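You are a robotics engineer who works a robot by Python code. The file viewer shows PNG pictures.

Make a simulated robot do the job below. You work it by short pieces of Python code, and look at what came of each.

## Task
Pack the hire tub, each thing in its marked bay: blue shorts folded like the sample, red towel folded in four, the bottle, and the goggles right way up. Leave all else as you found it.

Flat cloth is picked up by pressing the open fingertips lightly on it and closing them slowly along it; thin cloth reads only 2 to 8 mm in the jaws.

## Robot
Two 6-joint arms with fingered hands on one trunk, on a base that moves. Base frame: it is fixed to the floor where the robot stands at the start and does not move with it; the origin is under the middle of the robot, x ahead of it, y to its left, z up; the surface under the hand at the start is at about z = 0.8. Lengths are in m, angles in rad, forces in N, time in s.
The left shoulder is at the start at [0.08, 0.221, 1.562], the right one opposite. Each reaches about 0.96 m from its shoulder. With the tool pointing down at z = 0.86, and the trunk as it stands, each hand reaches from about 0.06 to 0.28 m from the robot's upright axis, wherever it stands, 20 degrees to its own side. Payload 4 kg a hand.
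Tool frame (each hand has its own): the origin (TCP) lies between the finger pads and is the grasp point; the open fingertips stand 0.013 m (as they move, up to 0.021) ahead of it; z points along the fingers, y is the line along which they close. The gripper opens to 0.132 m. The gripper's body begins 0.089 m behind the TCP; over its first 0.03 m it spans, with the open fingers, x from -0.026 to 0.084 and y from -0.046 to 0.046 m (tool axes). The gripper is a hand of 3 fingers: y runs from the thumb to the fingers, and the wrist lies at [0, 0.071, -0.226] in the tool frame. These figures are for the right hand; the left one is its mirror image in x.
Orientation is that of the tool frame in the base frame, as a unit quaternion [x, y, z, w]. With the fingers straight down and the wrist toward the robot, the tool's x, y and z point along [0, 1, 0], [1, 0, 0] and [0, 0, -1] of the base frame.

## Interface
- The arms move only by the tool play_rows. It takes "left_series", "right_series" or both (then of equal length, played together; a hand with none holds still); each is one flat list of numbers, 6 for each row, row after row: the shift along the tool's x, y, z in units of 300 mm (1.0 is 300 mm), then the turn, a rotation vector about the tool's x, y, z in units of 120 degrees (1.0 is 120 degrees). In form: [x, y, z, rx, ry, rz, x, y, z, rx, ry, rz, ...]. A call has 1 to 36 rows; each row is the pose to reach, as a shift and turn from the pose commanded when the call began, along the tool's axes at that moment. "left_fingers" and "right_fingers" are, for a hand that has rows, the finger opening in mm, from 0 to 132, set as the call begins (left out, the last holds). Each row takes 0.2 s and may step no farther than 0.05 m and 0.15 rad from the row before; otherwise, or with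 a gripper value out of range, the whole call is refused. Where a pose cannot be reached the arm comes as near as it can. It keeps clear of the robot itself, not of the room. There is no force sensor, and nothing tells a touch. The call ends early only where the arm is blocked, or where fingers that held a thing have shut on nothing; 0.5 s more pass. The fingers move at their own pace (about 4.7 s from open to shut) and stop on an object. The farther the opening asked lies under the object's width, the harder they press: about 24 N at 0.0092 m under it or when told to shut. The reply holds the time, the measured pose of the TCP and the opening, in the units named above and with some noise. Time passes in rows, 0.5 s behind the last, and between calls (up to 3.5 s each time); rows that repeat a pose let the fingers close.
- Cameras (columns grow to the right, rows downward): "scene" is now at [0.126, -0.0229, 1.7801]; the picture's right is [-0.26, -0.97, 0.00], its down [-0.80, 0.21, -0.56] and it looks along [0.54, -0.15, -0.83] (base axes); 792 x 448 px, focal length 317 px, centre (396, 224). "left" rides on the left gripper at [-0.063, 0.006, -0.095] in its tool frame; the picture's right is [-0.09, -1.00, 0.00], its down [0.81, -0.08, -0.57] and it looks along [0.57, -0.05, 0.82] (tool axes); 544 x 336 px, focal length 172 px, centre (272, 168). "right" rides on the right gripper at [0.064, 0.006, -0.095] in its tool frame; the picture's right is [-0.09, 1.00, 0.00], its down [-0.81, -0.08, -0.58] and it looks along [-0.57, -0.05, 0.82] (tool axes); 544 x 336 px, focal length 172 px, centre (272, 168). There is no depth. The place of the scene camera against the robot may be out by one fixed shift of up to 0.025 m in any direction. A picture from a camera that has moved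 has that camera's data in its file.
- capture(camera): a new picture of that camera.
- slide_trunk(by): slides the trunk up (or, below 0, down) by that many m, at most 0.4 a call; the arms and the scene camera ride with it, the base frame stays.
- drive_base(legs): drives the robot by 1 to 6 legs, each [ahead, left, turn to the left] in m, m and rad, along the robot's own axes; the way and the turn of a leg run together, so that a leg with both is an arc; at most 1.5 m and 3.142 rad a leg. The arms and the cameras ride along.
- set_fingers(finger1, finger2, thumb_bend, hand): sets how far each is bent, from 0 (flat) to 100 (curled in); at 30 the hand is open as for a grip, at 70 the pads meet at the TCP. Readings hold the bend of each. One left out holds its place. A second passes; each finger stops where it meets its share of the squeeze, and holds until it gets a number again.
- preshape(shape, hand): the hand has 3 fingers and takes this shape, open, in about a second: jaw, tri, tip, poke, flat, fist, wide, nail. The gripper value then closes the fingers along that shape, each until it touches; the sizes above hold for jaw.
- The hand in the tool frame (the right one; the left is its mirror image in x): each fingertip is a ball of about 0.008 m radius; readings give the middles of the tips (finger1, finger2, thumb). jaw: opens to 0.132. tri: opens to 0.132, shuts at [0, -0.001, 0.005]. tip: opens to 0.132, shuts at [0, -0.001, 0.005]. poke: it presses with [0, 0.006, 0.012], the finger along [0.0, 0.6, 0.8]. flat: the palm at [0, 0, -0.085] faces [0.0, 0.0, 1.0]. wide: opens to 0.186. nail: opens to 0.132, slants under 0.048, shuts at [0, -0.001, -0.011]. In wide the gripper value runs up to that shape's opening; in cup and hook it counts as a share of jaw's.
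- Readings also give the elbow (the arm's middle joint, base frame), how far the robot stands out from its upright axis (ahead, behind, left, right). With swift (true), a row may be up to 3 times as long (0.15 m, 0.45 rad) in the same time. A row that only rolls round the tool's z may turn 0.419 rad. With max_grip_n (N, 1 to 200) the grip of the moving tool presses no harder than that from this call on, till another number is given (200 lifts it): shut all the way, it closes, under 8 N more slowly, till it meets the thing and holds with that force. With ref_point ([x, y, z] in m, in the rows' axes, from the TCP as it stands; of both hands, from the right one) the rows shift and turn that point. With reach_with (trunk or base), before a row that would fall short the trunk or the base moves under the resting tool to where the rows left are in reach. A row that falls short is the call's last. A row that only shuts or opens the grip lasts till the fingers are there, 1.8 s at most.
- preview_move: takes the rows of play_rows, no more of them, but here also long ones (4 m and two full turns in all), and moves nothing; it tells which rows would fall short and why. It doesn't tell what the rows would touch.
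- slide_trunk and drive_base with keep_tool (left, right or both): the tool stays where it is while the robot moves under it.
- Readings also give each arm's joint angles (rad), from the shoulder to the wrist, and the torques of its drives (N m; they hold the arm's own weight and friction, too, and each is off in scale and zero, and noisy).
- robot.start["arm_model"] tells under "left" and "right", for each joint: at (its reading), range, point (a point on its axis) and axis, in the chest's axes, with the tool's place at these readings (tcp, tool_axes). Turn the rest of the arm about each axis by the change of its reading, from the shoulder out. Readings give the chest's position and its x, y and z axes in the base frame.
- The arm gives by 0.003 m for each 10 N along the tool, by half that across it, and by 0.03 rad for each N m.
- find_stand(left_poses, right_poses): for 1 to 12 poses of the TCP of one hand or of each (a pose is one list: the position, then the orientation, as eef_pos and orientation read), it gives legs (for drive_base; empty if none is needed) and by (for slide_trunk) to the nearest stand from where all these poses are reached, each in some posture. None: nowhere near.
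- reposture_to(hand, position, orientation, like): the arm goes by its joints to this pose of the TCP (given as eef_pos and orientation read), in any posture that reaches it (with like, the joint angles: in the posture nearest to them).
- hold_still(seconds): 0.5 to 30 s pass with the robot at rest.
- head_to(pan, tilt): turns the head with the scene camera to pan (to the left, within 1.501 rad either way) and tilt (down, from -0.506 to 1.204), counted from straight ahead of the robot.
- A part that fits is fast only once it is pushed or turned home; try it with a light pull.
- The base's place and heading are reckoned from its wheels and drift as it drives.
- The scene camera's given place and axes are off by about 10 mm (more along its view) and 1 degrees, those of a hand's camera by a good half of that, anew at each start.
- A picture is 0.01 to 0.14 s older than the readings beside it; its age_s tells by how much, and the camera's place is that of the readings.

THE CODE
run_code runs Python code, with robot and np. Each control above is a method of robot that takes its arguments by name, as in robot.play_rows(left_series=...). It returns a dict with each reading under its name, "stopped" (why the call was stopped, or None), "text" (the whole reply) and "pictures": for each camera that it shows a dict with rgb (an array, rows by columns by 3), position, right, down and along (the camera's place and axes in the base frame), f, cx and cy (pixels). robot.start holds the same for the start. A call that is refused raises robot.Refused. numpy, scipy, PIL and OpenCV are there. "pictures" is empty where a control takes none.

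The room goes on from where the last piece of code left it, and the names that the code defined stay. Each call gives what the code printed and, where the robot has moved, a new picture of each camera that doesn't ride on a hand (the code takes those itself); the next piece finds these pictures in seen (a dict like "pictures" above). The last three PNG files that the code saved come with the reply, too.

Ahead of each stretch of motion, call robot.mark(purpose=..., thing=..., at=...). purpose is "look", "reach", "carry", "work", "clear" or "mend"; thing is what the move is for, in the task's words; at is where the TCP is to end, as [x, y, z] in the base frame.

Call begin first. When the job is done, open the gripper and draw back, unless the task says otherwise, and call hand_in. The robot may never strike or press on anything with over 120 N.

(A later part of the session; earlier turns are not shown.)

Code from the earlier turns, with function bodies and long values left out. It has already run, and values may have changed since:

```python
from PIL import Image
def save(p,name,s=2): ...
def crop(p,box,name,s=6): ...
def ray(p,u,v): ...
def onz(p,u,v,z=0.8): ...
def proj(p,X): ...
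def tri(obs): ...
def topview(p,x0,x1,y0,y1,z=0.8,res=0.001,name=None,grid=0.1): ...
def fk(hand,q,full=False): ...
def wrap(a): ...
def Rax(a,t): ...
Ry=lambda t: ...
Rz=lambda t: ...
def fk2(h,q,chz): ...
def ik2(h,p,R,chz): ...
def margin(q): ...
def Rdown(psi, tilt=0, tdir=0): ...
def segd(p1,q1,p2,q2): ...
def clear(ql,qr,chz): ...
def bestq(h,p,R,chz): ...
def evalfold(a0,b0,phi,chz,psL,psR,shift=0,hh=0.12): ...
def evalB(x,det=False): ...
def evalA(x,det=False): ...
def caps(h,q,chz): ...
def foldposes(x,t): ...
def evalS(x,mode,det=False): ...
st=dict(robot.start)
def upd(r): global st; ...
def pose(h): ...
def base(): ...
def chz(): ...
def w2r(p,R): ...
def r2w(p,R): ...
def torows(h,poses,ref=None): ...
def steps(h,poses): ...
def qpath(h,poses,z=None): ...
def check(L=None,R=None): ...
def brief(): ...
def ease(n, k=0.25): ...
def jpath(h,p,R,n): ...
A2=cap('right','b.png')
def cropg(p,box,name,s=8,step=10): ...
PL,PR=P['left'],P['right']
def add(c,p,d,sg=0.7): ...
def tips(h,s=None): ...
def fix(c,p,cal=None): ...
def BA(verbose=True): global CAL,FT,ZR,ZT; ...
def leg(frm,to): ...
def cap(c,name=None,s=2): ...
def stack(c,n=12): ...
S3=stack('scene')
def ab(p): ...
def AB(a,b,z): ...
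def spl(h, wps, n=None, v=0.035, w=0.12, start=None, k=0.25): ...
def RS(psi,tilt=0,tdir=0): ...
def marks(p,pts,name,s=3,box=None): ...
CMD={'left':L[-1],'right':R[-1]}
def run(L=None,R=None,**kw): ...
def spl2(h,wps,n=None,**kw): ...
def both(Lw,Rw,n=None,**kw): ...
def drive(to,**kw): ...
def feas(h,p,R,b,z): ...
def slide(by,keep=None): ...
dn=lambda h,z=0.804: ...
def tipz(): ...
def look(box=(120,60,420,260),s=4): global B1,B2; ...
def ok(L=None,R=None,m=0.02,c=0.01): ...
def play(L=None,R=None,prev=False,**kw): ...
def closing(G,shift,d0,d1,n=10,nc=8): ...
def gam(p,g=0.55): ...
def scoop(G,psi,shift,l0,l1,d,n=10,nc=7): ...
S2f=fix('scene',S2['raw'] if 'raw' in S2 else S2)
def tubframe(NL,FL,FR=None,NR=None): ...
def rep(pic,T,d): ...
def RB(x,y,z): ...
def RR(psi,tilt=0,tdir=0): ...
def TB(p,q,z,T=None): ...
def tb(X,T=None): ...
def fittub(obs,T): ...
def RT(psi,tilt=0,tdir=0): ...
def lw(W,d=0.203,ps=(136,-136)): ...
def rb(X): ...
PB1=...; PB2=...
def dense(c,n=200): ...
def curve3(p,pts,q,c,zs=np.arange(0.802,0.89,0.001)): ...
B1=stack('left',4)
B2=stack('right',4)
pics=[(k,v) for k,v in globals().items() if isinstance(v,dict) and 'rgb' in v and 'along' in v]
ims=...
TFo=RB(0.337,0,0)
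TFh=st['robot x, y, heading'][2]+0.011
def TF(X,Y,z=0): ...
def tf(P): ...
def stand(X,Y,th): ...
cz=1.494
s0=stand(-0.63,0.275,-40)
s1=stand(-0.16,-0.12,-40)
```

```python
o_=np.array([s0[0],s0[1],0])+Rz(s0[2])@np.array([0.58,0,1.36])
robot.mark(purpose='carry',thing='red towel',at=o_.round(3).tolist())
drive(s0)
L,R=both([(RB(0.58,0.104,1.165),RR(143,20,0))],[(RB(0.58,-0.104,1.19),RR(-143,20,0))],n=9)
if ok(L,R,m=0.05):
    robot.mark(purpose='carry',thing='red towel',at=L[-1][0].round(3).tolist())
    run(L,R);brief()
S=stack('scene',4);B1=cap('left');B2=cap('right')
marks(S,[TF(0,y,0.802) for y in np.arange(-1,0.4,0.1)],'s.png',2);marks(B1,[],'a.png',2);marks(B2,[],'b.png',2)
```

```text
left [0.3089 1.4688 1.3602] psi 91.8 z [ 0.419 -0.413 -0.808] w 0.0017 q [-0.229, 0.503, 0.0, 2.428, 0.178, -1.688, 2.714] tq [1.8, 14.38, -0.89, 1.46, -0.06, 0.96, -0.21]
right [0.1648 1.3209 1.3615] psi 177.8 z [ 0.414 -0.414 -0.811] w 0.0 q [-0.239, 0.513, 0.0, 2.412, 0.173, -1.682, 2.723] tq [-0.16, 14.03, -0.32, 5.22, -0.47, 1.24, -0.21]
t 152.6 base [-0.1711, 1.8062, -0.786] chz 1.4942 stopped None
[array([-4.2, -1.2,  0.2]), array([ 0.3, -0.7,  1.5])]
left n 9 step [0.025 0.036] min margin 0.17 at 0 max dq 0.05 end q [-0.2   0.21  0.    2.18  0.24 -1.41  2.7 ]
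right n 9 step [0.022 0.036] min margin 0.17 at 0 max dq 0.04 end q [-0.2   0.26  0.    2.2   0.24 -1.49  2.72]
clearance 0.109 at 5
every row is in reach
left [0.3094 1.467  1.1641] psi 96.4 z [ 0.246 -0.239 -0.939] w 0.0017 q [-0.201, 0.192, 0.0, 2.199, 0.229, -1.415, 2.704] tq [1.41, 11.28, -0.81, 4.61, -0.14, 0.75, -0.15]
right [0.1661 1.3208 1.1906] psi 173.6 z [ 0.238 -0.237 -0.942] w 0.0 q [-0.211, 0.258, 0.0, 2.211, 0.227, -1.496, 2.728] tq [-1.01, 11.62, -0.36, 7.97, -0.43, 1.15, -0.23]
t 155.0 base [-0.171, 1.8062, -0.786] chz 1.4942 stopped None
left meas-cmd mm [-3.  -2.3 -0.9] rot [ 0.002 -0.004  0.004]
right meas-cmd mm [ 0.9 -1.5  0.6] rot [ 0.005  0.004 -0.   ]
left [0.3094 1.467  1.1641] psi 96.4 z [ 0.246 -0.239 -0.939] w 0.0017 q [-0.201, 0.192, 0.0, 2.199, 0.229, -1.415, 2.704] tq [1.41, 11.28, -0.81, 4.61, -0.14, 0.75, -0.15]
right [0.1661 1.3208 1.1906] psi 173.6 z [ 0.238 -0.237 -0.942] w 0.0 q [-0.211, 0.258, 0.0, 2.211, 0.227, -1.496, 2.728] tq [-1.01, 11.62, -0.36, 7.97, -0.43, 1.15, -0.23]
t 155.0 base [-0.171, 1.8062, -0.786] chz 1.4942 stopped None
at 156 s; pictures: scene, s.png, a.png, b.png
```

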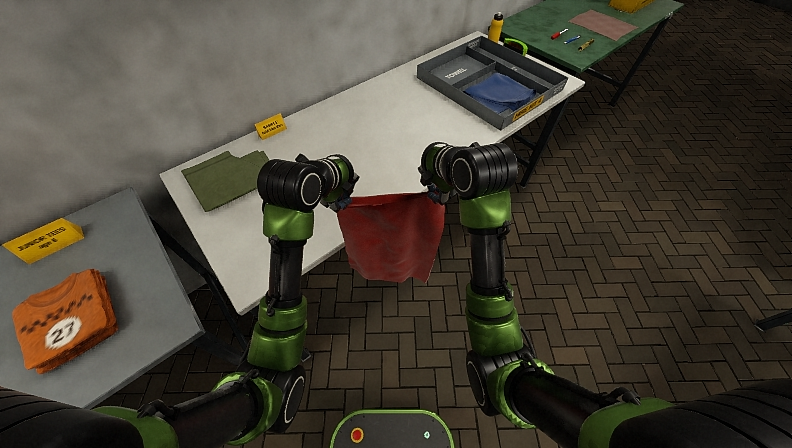

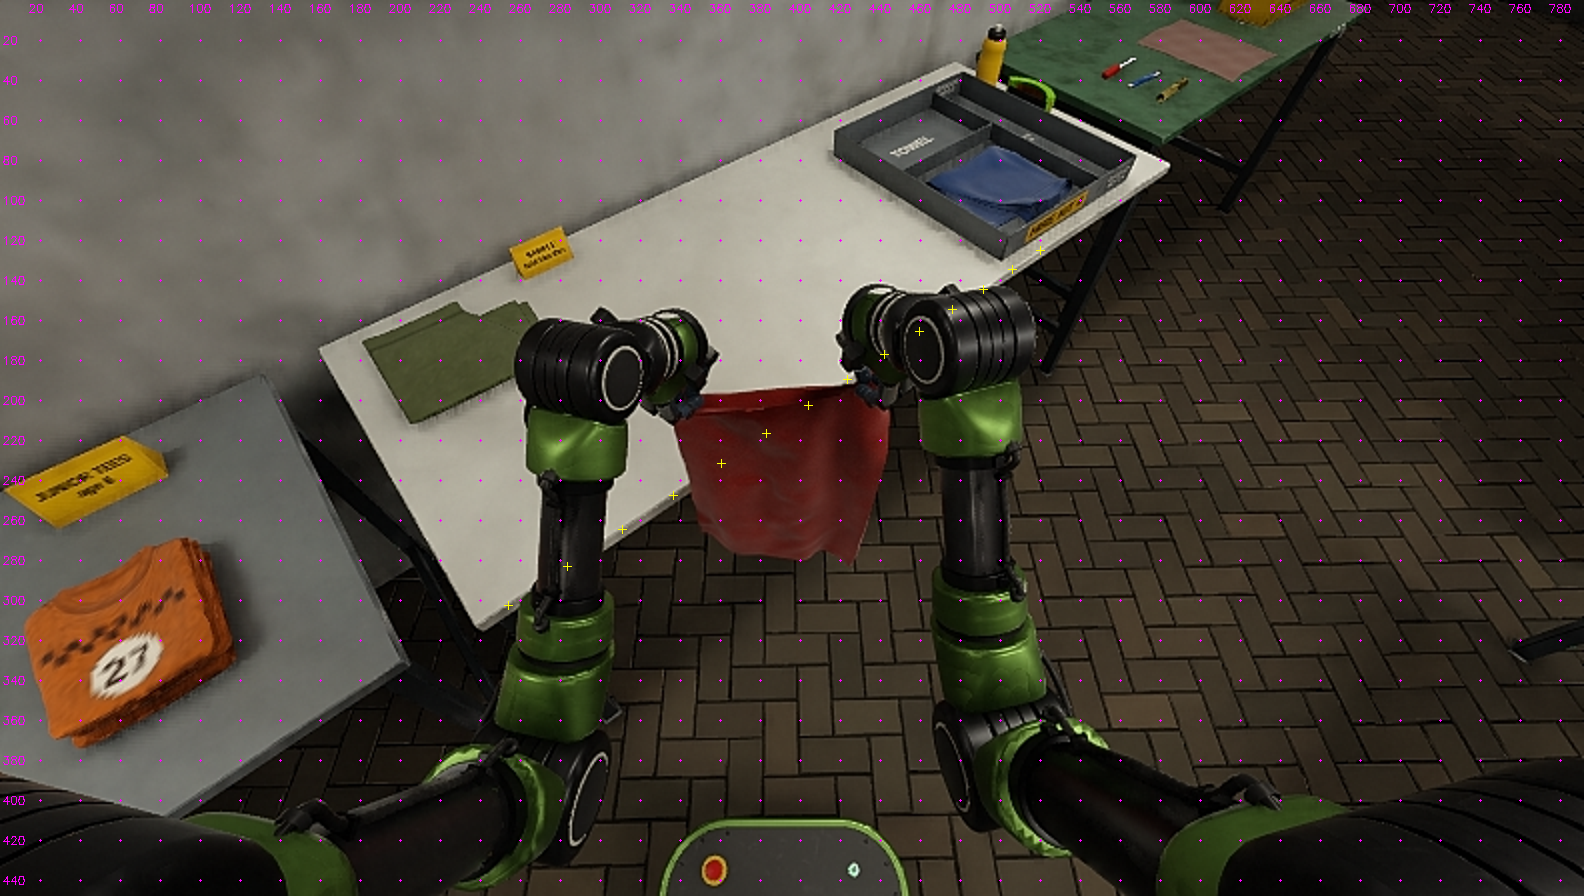

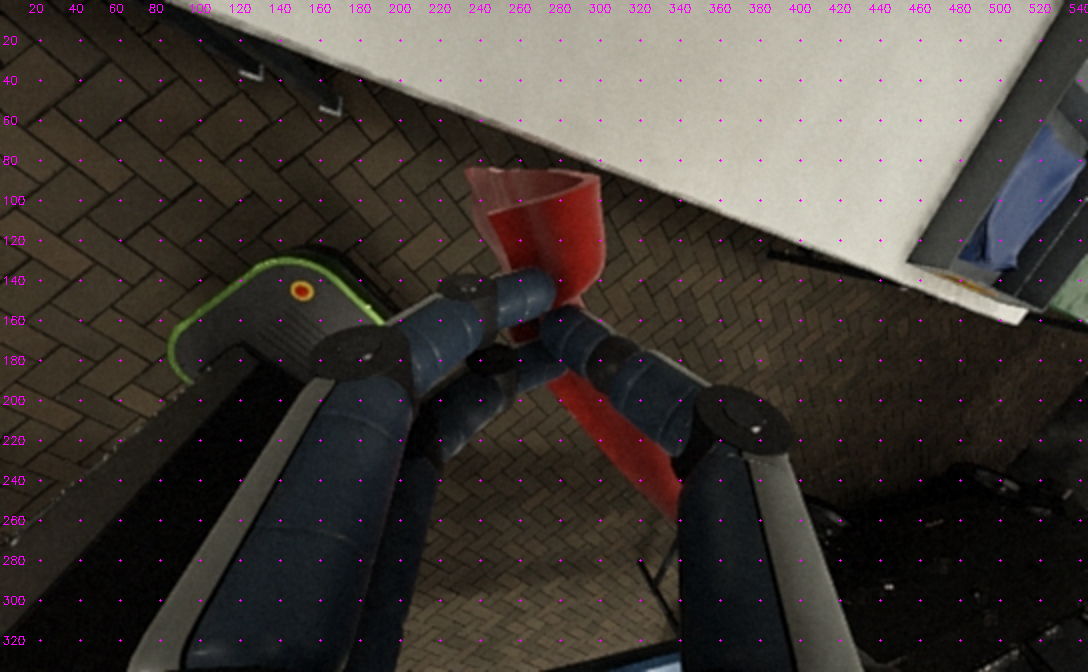

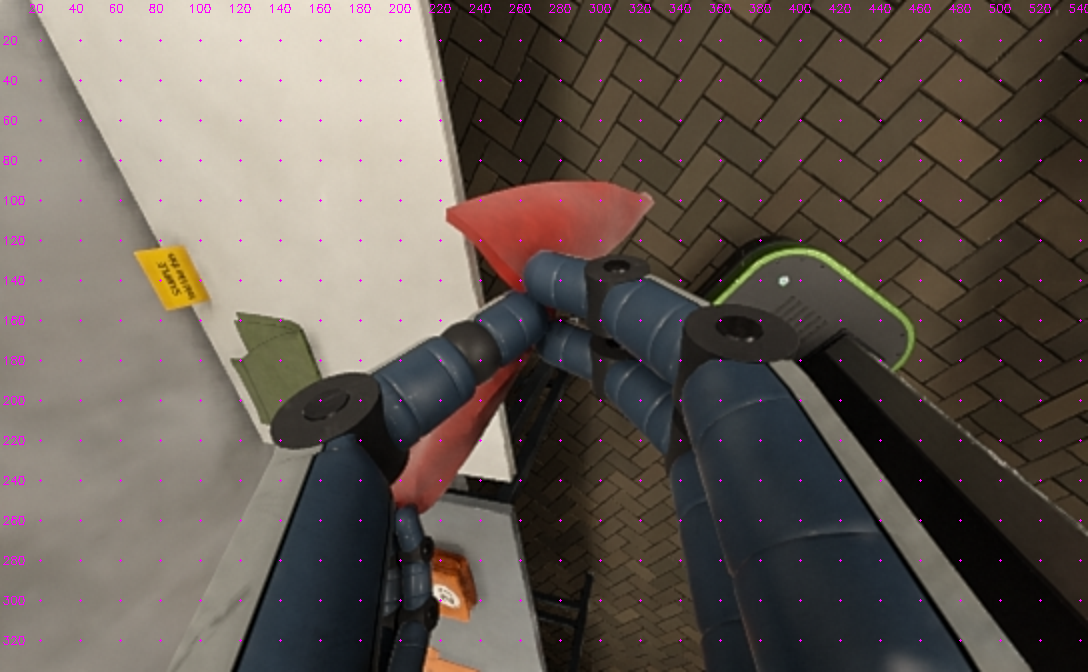

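```python
for o in [[(S,425.5,281.5),(B2,326,98)],[(S,349,261),(B1,233,84)]]:
    X,r=tri(o);print(rb(X).round(3),tf(X).round(3),r)
print([tf(onz(B1,u,v,0.802)).round(3) for u,v in [(90,1),(200,37),(400,115),(510,158)]])
print([tf(onz(B2,u,v,0.802)).round(3) for u,v in [(210,5),(222,75),(254,238)]])
print('tub',tf(onz(S,501,119,0.866)).round(3),tf(onz(S,417,64,0.866)).round(3))
cropg(gam(S),(325,180,455,290),'s.png',8,10)
```

```text
[ 0.575 -0.12   0.725] [-0.269 -0.178  0.725] [array([2.7, 0.8]), array([-2.9,  2.2])]
[0.627 0.143 0.783] [-0.059 -0.01   0.783] [array([ 1.2, -0.5]), array([-1.5, -1. ])]
[array([-0.006,  0.244,  0.802]), array([0.006, 0.069, 0.802]), array([ 0.011, -0.578,  0.802]), array([ 0.019, -1.528,  0.802])]
[array([-0.005, -0.429,  0.802]), array([ 0.001, -0.277,  0.802]), array([0.005, 0.325, 0.802])]
tub [ 0.042 -0.887  0.866] [ 0.604 -0.911  0.866]
at 156 s; pictures: s.png
```

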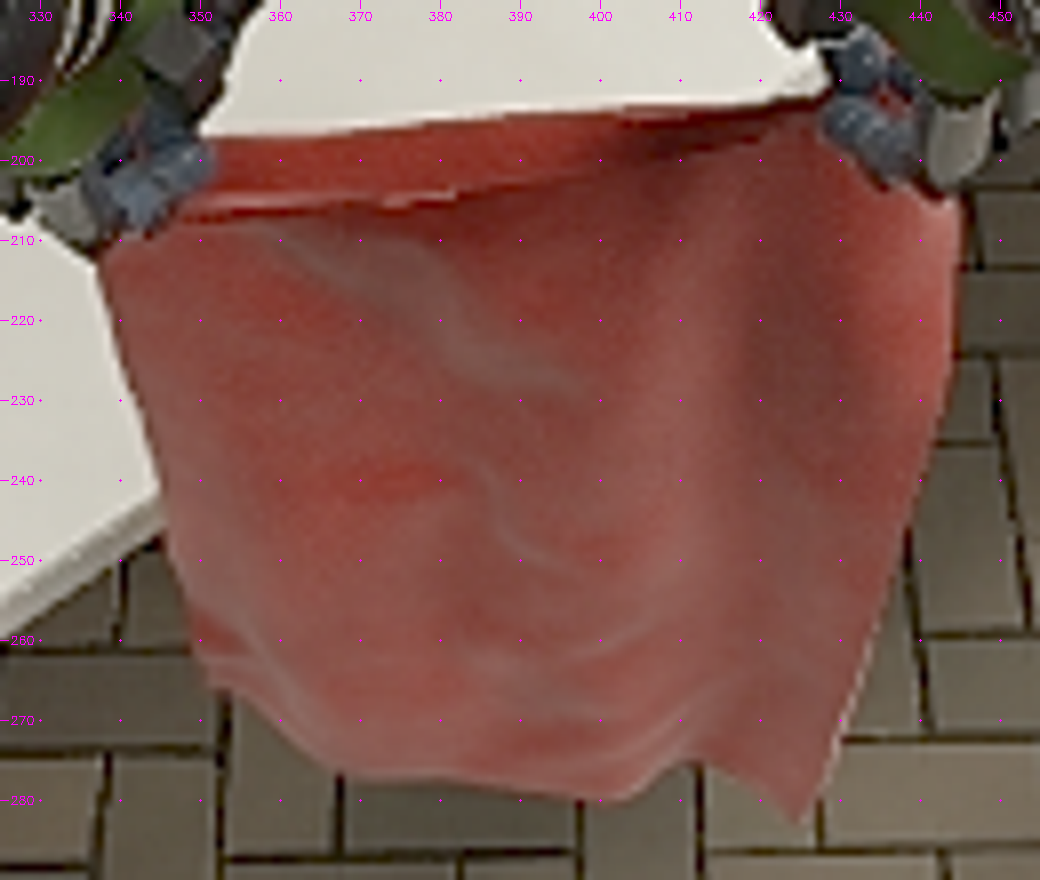

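```python
o_=np.array([s1[0],s1[1],0])+Rz(s1[2])@np.array([0.58,0.104,1.165])
robot.mark(purpose='carry',thing='red towel',at=o_.round(3).tolist())
drive(s1)
S=stack('scene',4);B1=cap('left');B2=cap('right')
marks(S,[TF(0,y,0.802) for y in np.arange(-1,0.4,0.1)],'s.png',4,(240,130,560,360));marks(B1,[],'a.png',2);marks(B2,[],'b.png',2)
```

```text
left [0.7512 1.0153 1.1653] psi 96.4 z [ 0.246 -0.241 -0.939] w 0.0017 q [-0.201, 0.192, 0.0, 2.203, 0.229, -1.417, 2.704] tq [1.84, 12.22, -0.85, 4.44, -0.1, 0.73, -0.2]
right [0.6082 0.8687 1.1916] psi 173.8 z [ 0.241 -0.237 -0.941] w 0.0 q [-0.213, 0.257, 0.0, 2.213, 0.227, -1.496, 2.73] tq [-0.47, 13.47, 0.02, 7.37, -0.49, 1.22, -0.26]
t 159.9 base [0.2701, 1.3453, -0.787] chz 1.4942 stopped None
[array([-1.9,  7.4,  0.3]), array([2.4, 7.6, 1.6])]
at 160 s; pictures: scene, s.png, a.png, b.png
```

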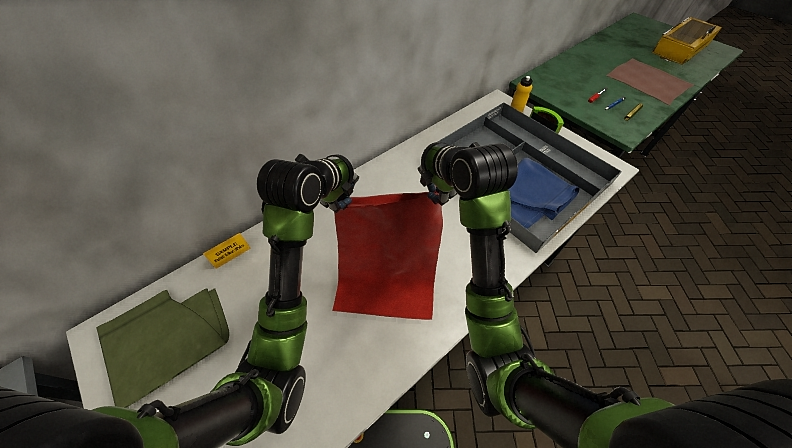

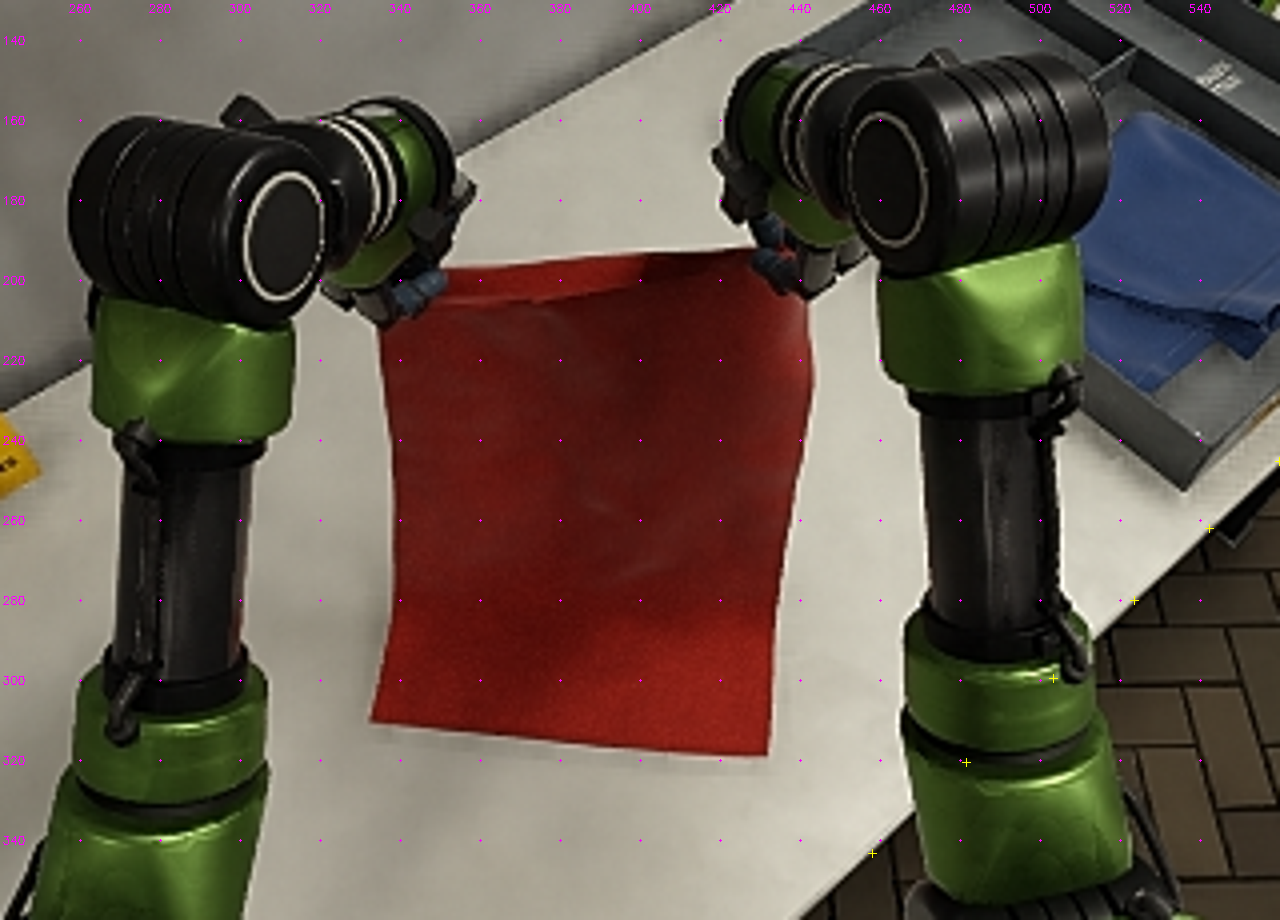

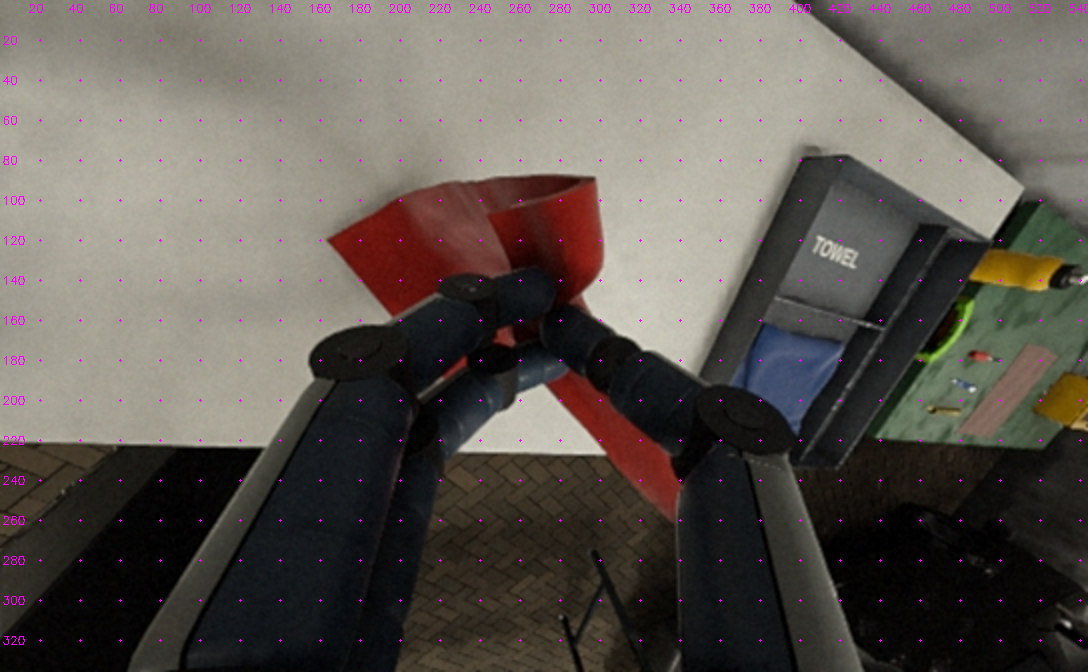

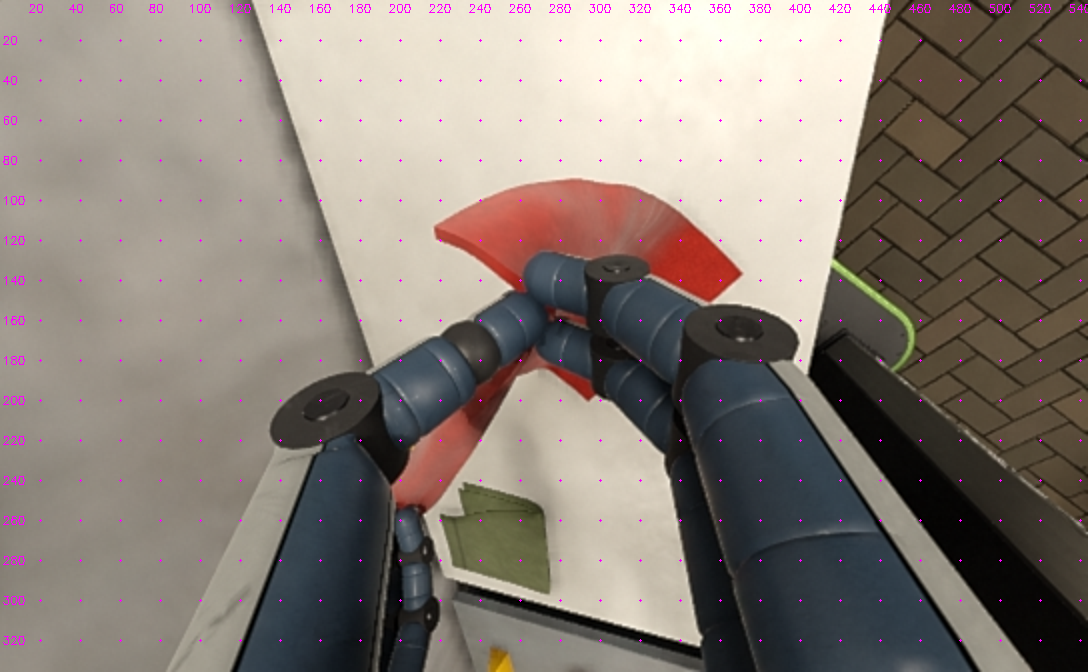

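```python
for h in CMD: CMD[h]=(pose(h)[0],CMD[h][1])
print(rb(pose('left')[0]).round(3),rb(pose('right')[0]).round(3))
print('BL',rb(onz(S,332.5,310.5,0.805)).round(3),rb(onz(B1,163,120,0.805)).round(3),rb(onz(B2,295,200,0.805)).round(3))
print('BR',rb(onz(S,432,319,0.805)).round(3),rb(onz(B2,371,136.5,0.805)).round(3))
print(rb(tri([(S,332.5,310.5),(B1,163,120),(B2,295,200)])[0]).round(3),rb(tri([(S,432,319),(B2,371,136.5)])[0]).round(3))
cropg(gam(B1),(155,75,315,205),'a.png',7,10)
cropg(gam(B2),(205,75,385,215),'b.png',6,10)
cropg(gam(S),(320,180,460,330),'s.png',7,10)
```

```text
[0.573 0.108 1.165] [ 0.576 -0.097  1.192]
BL [0.442 0.185 0.805] [0.443 0.174 0.805] [0.445 0.172 0.805]
BR [ 0.418 -0.109  0.805] [ 0.422 -0.118  0.805]
[0.443 0.179 0.8  ] [ 0.42  -0.114  0.797]
at 160 s; pictures: a.png, b.png, s.png
```

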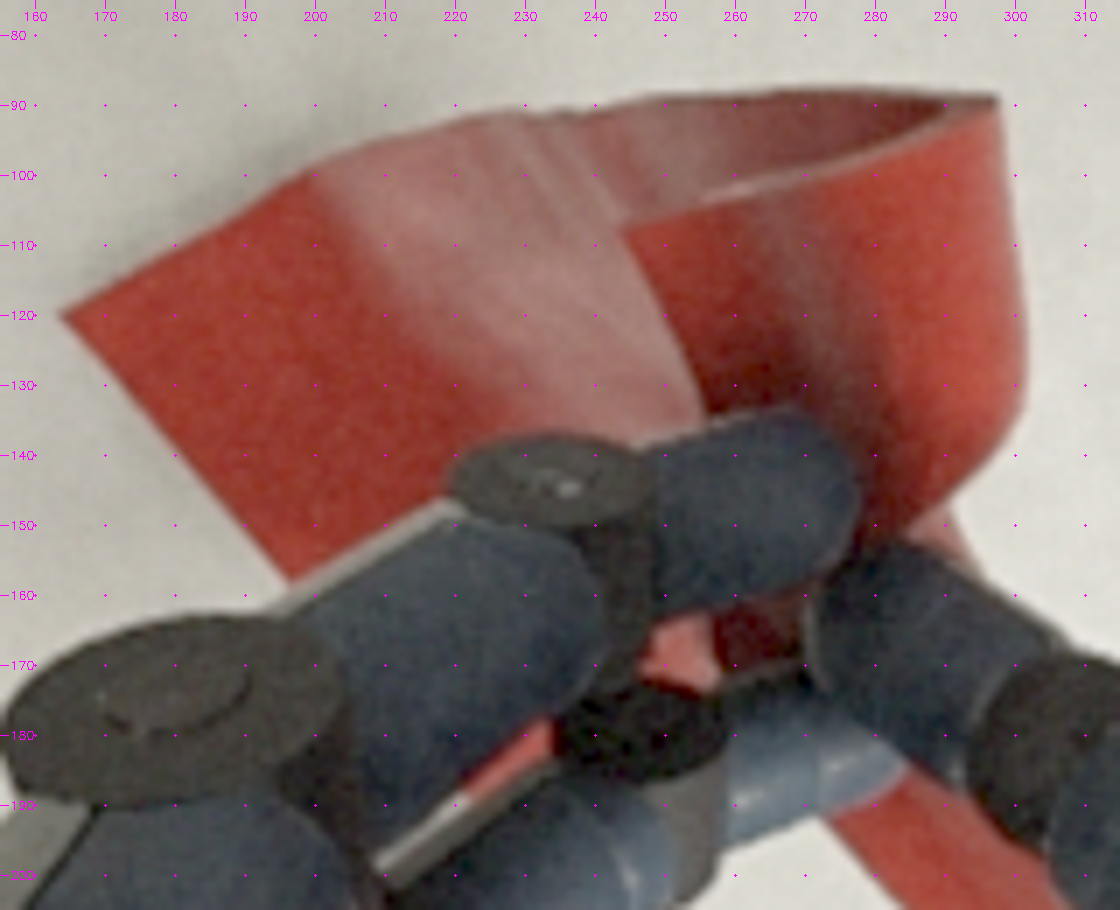

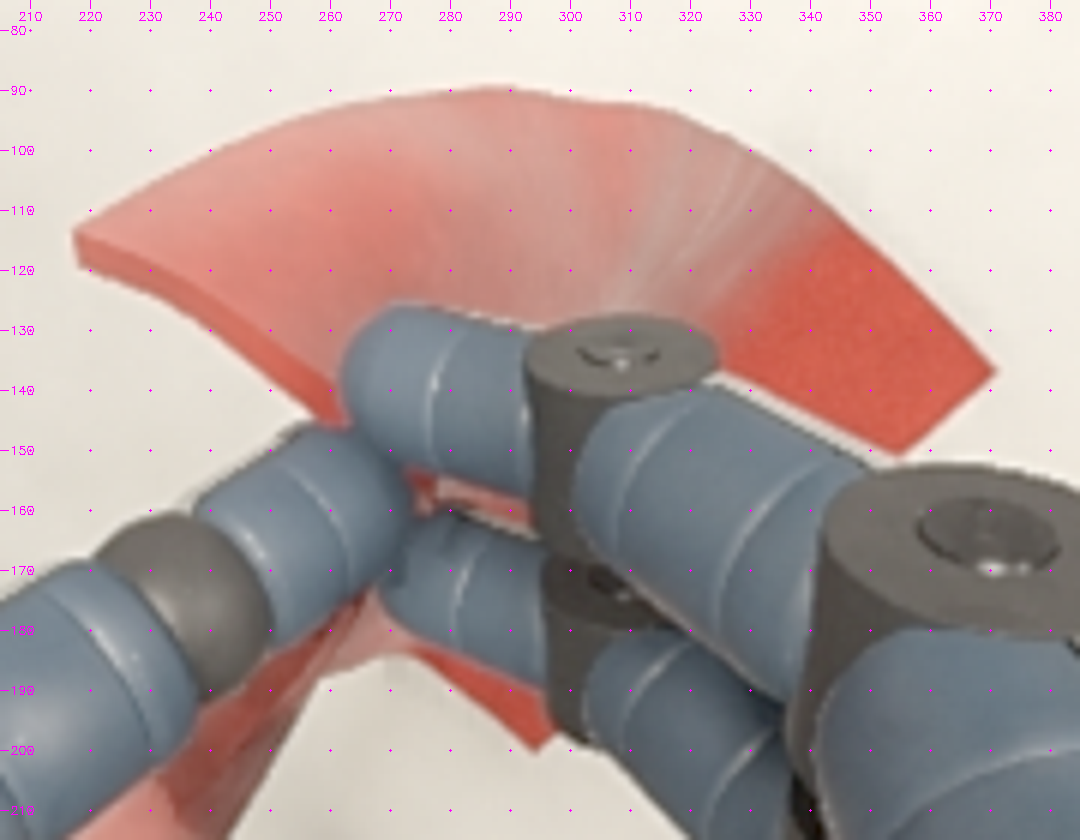

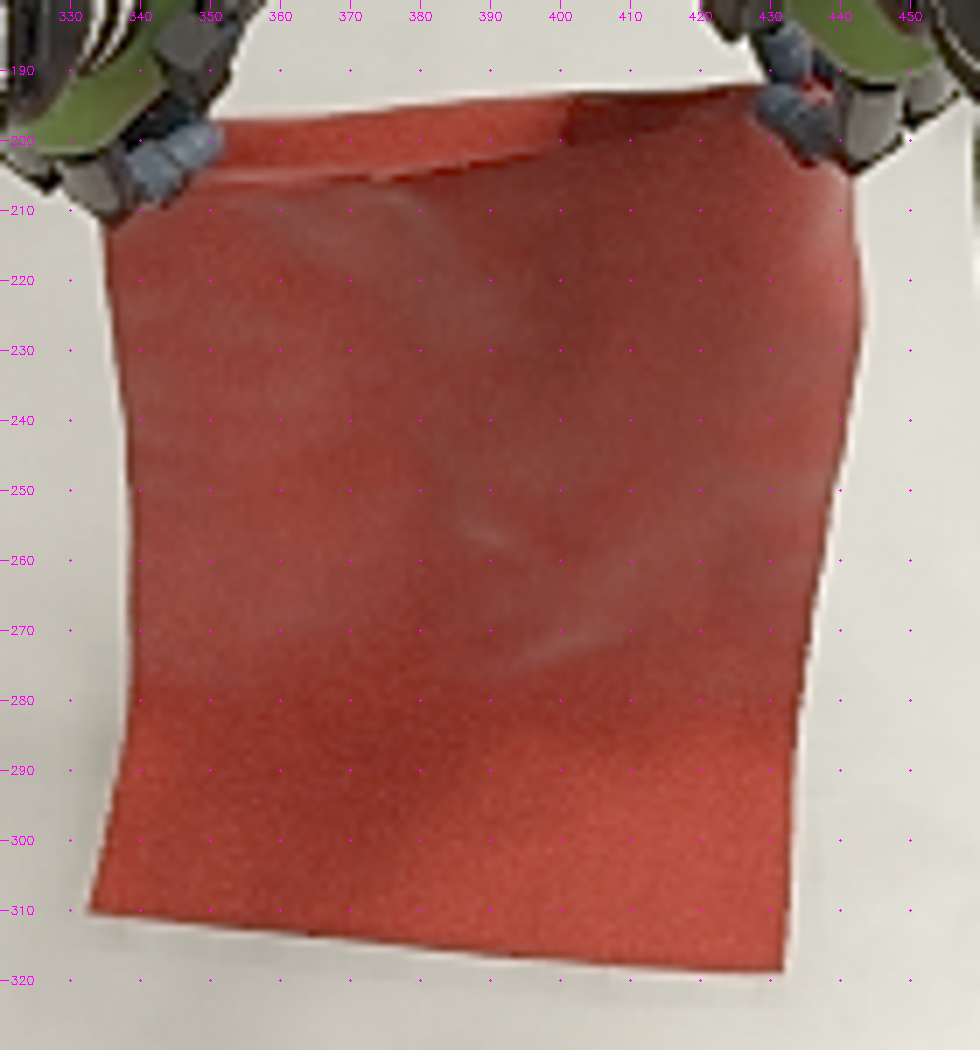

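```python
CFo=RB(0.432,0.029,0);CFh=st['robot x, y, heading'][2]+np.radians(-4.3)
def CF(u,v,z): return CFo+Rz(CFh)@np.array([u,v,z])
def cf(P): return Rz(-CFh)@(P-CFo)
def CR(psi,tilt=0,tdir=0): return Rz(CFh)@Rdown(psi,tilt,tdir)
print(cf(pose('left')[0]).round(3),cf(pose('right')[0]).round(3))
vl,vr=0.089,-0.115;z0=0.805
Lw=[(CF(0.24,vl,z0+0.255),CR(147,20)),(CF(0.315,vl,z0+0.18),CR(147,20)),(CF(0.25,vl,z0+0.175),CR(147,20)),(CF(0.168,vl,z0+0.128),CR(147,17)),(CF(0.092,vl,z0+0.066),CR(147,12)),(CF(0.052,vl,z0+0.036),CR(147,8))]
Rw=[(CF(0.255,vr,z0+0.285),CR(-140,20)),(CF(0.325,vr,z0+0.21),CR(-140,20)),(CF(0.25,vr,z0+0.207),CR(-140,20)),(CF(0.153,vr,z0+0.148),CR(-141,17)),(CF(0.064,vr,z0+0.073),CR(-142,12)),(CF(0.02,vr,z0+0.036),CR(-142,8))]
L1,R1=both(Lw[:2],Rw[:2],n=11)
L2=spl('left',Lw[2:],n=17,start=L1[-1]);R2=spl('right',Rw[2:],n=17,start=R1[-1])
L,R=L1+L2,R1+R2
print(np.round([np.linalg.norm(a[0]-b[0]) for a,b in zip(L,R)],3))
good=ok(L,R,m=0.05);print(good)
```

```text
[0.135 0.089 1.165] [ 0.153 -0.115  1.192]
[0.207 0.207 0.207 0.207 0.207 0.207 0.207 0.207 0.207 0.206 0.206 0.206
 0.206 0.206 0.206 0.206 0.206 0.206 0.206 0.206 0.206 0.206 0.206 0.206
 0.206 0.206 0.206 0.206]
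left n 28 step [0.027 0.025] min margin 0.31 at 0 max dq 0.12 end q [-0.19 -0.13  0.    1.63  0.41 -0.77  2.46]
right n 28 step [0.026 0.025] min margin 0.23 at 27 max dq 0.11 end q [-0.34 -0.23  0.    1.73  0.18 -0.7   2.77]
clearance 0.106 at 20
every row is in reach
True
at 161 s; pictures: scene
```

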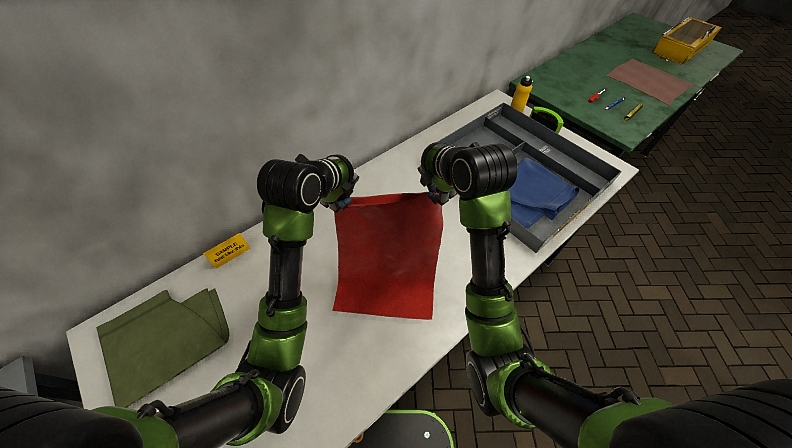

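```python
robot.mark(purpose='work',thing='red towel',at=L1[-1][0].round(3).tolist())
run(L1,R1)
S=stack('scene',4);B1=cap('left');B2=cap('right')
pts=[CF(u,v,0.805) for u in (0,0.1,0.2,0.245) for v in (-0.1465,0.1465)]
marks(gam(S),pts,'s.png',5,(280,110,520,340));marks(B1,pts,'a.png',2);marks(B2,pts,'b.png',2)
```

```text
left [0.8711 0.8783 0.9843] psi 96.5 z [ 0.228 -0.256 -0.939] w 0.0017 q [-0.147, 0.469, 0.0, 1.215, 0.431, -0.752, 2.402] tq [1.73, 17.67, -0.92, 6.14, -0.1, 0.69, -0.13]
right [0.7207 0.7384 1.0125] psi 172.6 z [ 0.218 -0.252 -0.943] w 0.0 q [-0.136, 0.452, 0.0, 1.333, 0.349, -0.857, 2.466] tq [-0.83, 18.28, -0.19, 8.8, -0.49, 1.04, -0.16]
t 164.1 base [0.2701, 1.3452, -0.785] chz 1.4941 stopped None
left meas-cmd mm [ 2.9 -0.3 -0.7] rot [ 0.001 -0.003  0.01 ]
right meas-cmd mm [ 0.8  0.2 -2.5] rot [0.007 0.007 0.006]
at 164 s; pictures: scene, s.png, a.png, b.png
```

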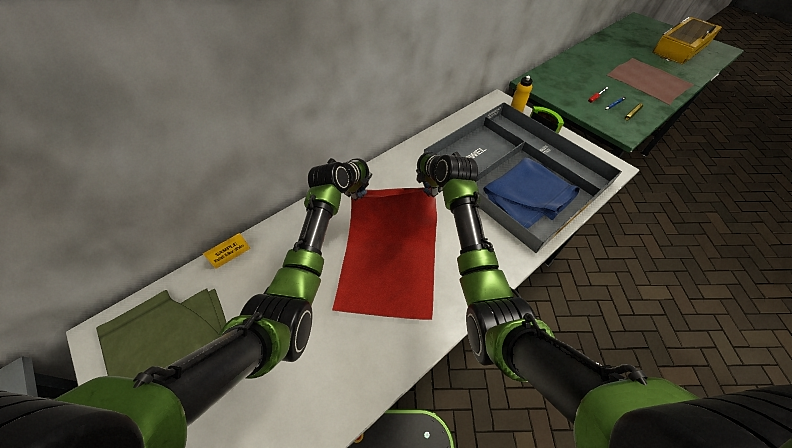

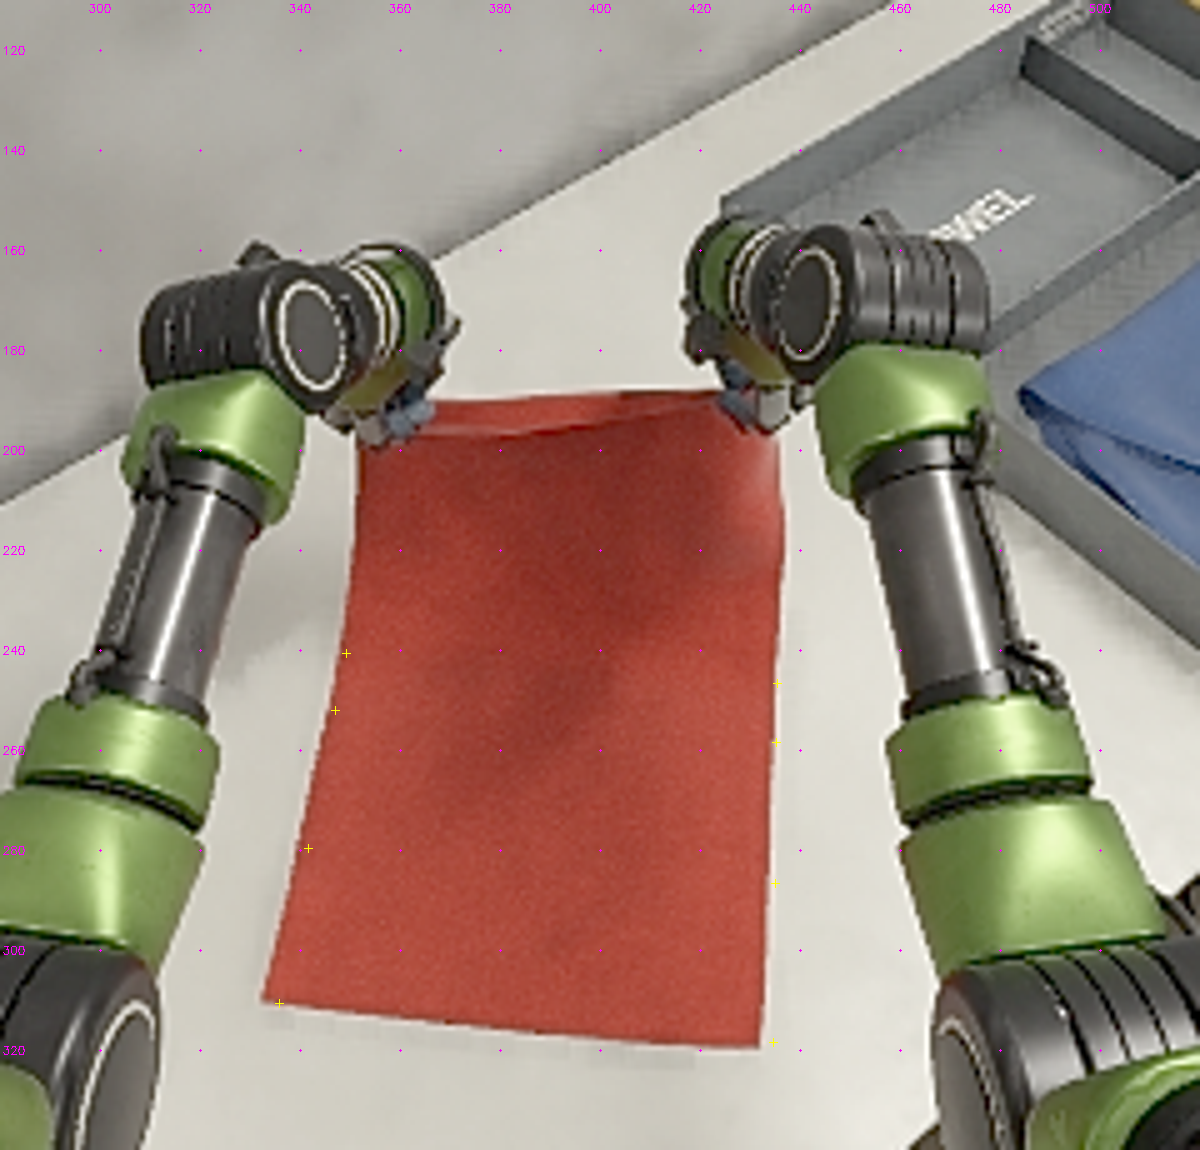

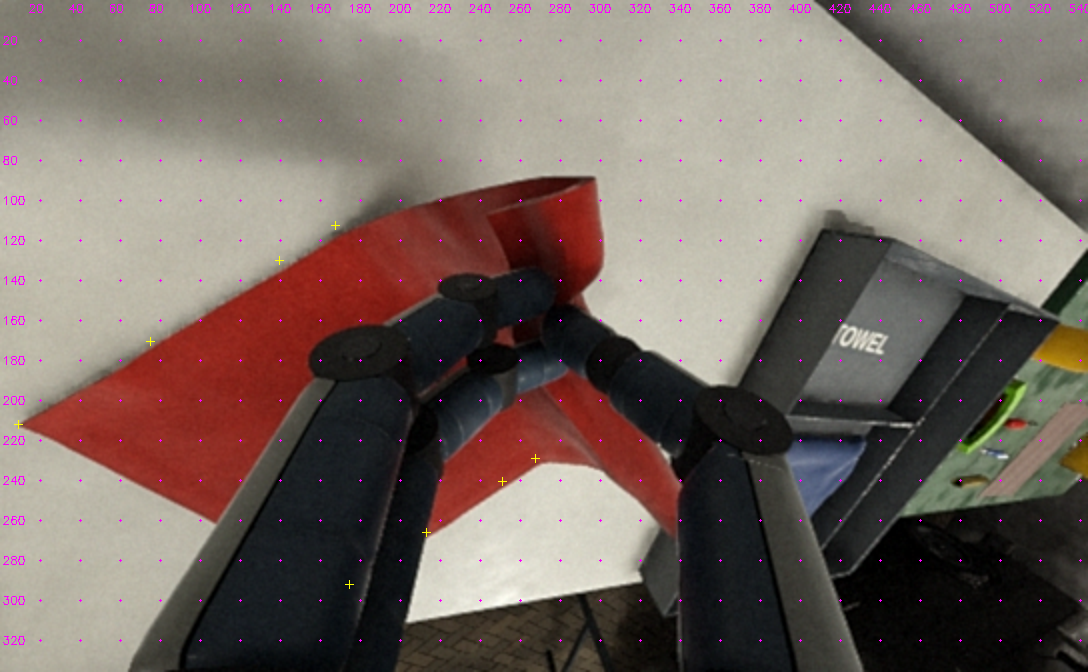

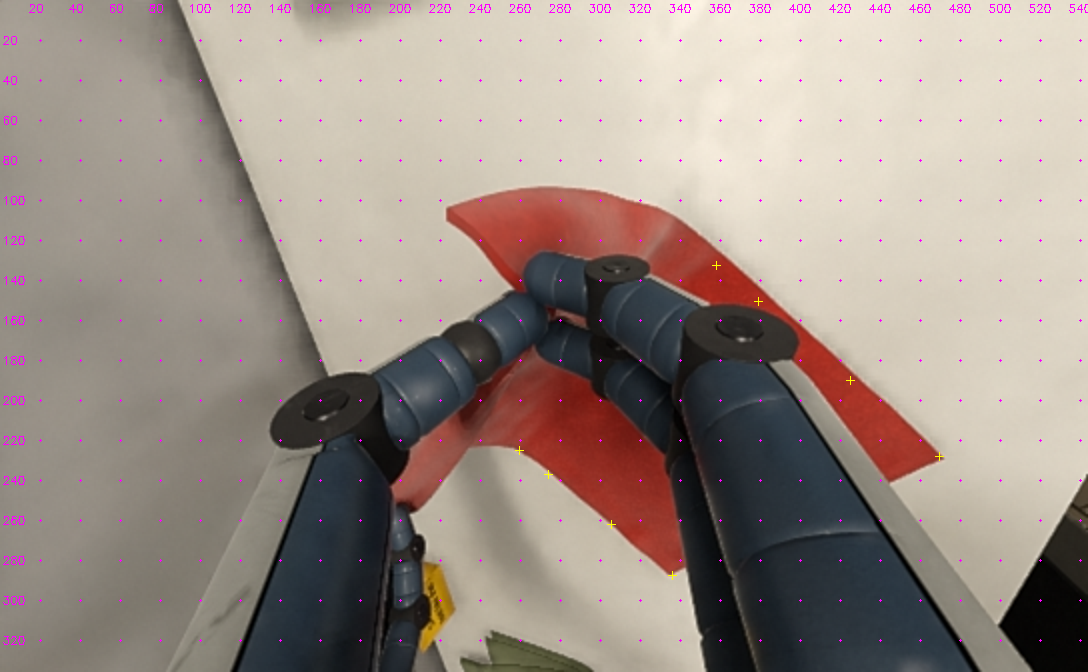

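```python
robot.mark(purpose='work',thing='red towel',at=L2[-1][0].round(3).tolist())
if ok(L2,R2,m=0.05): run(L2,R2)
S=stack('scene',4);B1=stack('left',3);B2=stack('right',3)
marks(gam(S),pts,'s.png',6,(290,200,490,360));marks(gam(B1),pts,'a.png',2);marks(gam(B2),pts,'b.png',2)
```

```text
left n 17 step [0.022 0.025] min margin 0.54 at 16 max dq 0.08 end q [-0.19 -0.13  0.    1.63  0.41 -0.77  2.46]
right n 17 step [0.026 0.025] min margin 0.23 at 16 max dq 0.09 end q [-0.34 -0.23  0.    1.73  0.18 -0.7   2.77]
clearance 0.106 at 9
every row is in reach
left [0.6996 1.0776 0.8396] psi 97.7 z [ 0.095 -0.107 -0.99 ] w 0.0018 q [-0.192, -0.124, 0.0, 1.623, 0.401, -0.754, 2.47] tq [1.61, 7.37, -0.85, 5.72, -0.05, 0.52, -0.14]
right [0.5212 0.9701 0.8411] psi 169.0 z [ 0.091 -0.101 -0.991] w 0.0 q [-0.332, -0.232, 0.0, 1.728, 0.199, -0.702, 2.754] tq [-1.52, 3.51, -0.12, 9.13, -0.58, 0.64, -0.09]
t 168.3 base [0.2701, 1.3452, -0.785] chz 1.4942 stopped None
left meas-cmd mm [ 2.6 -0.7 -1.4] rot [-0.002 -0.004  0.006]
right meas-cmd mm [-0.1  0.3  0.1] rot [0.004 0.    0.003]
at 168 s; pictures: scene, s.png, a.png, b.png
```

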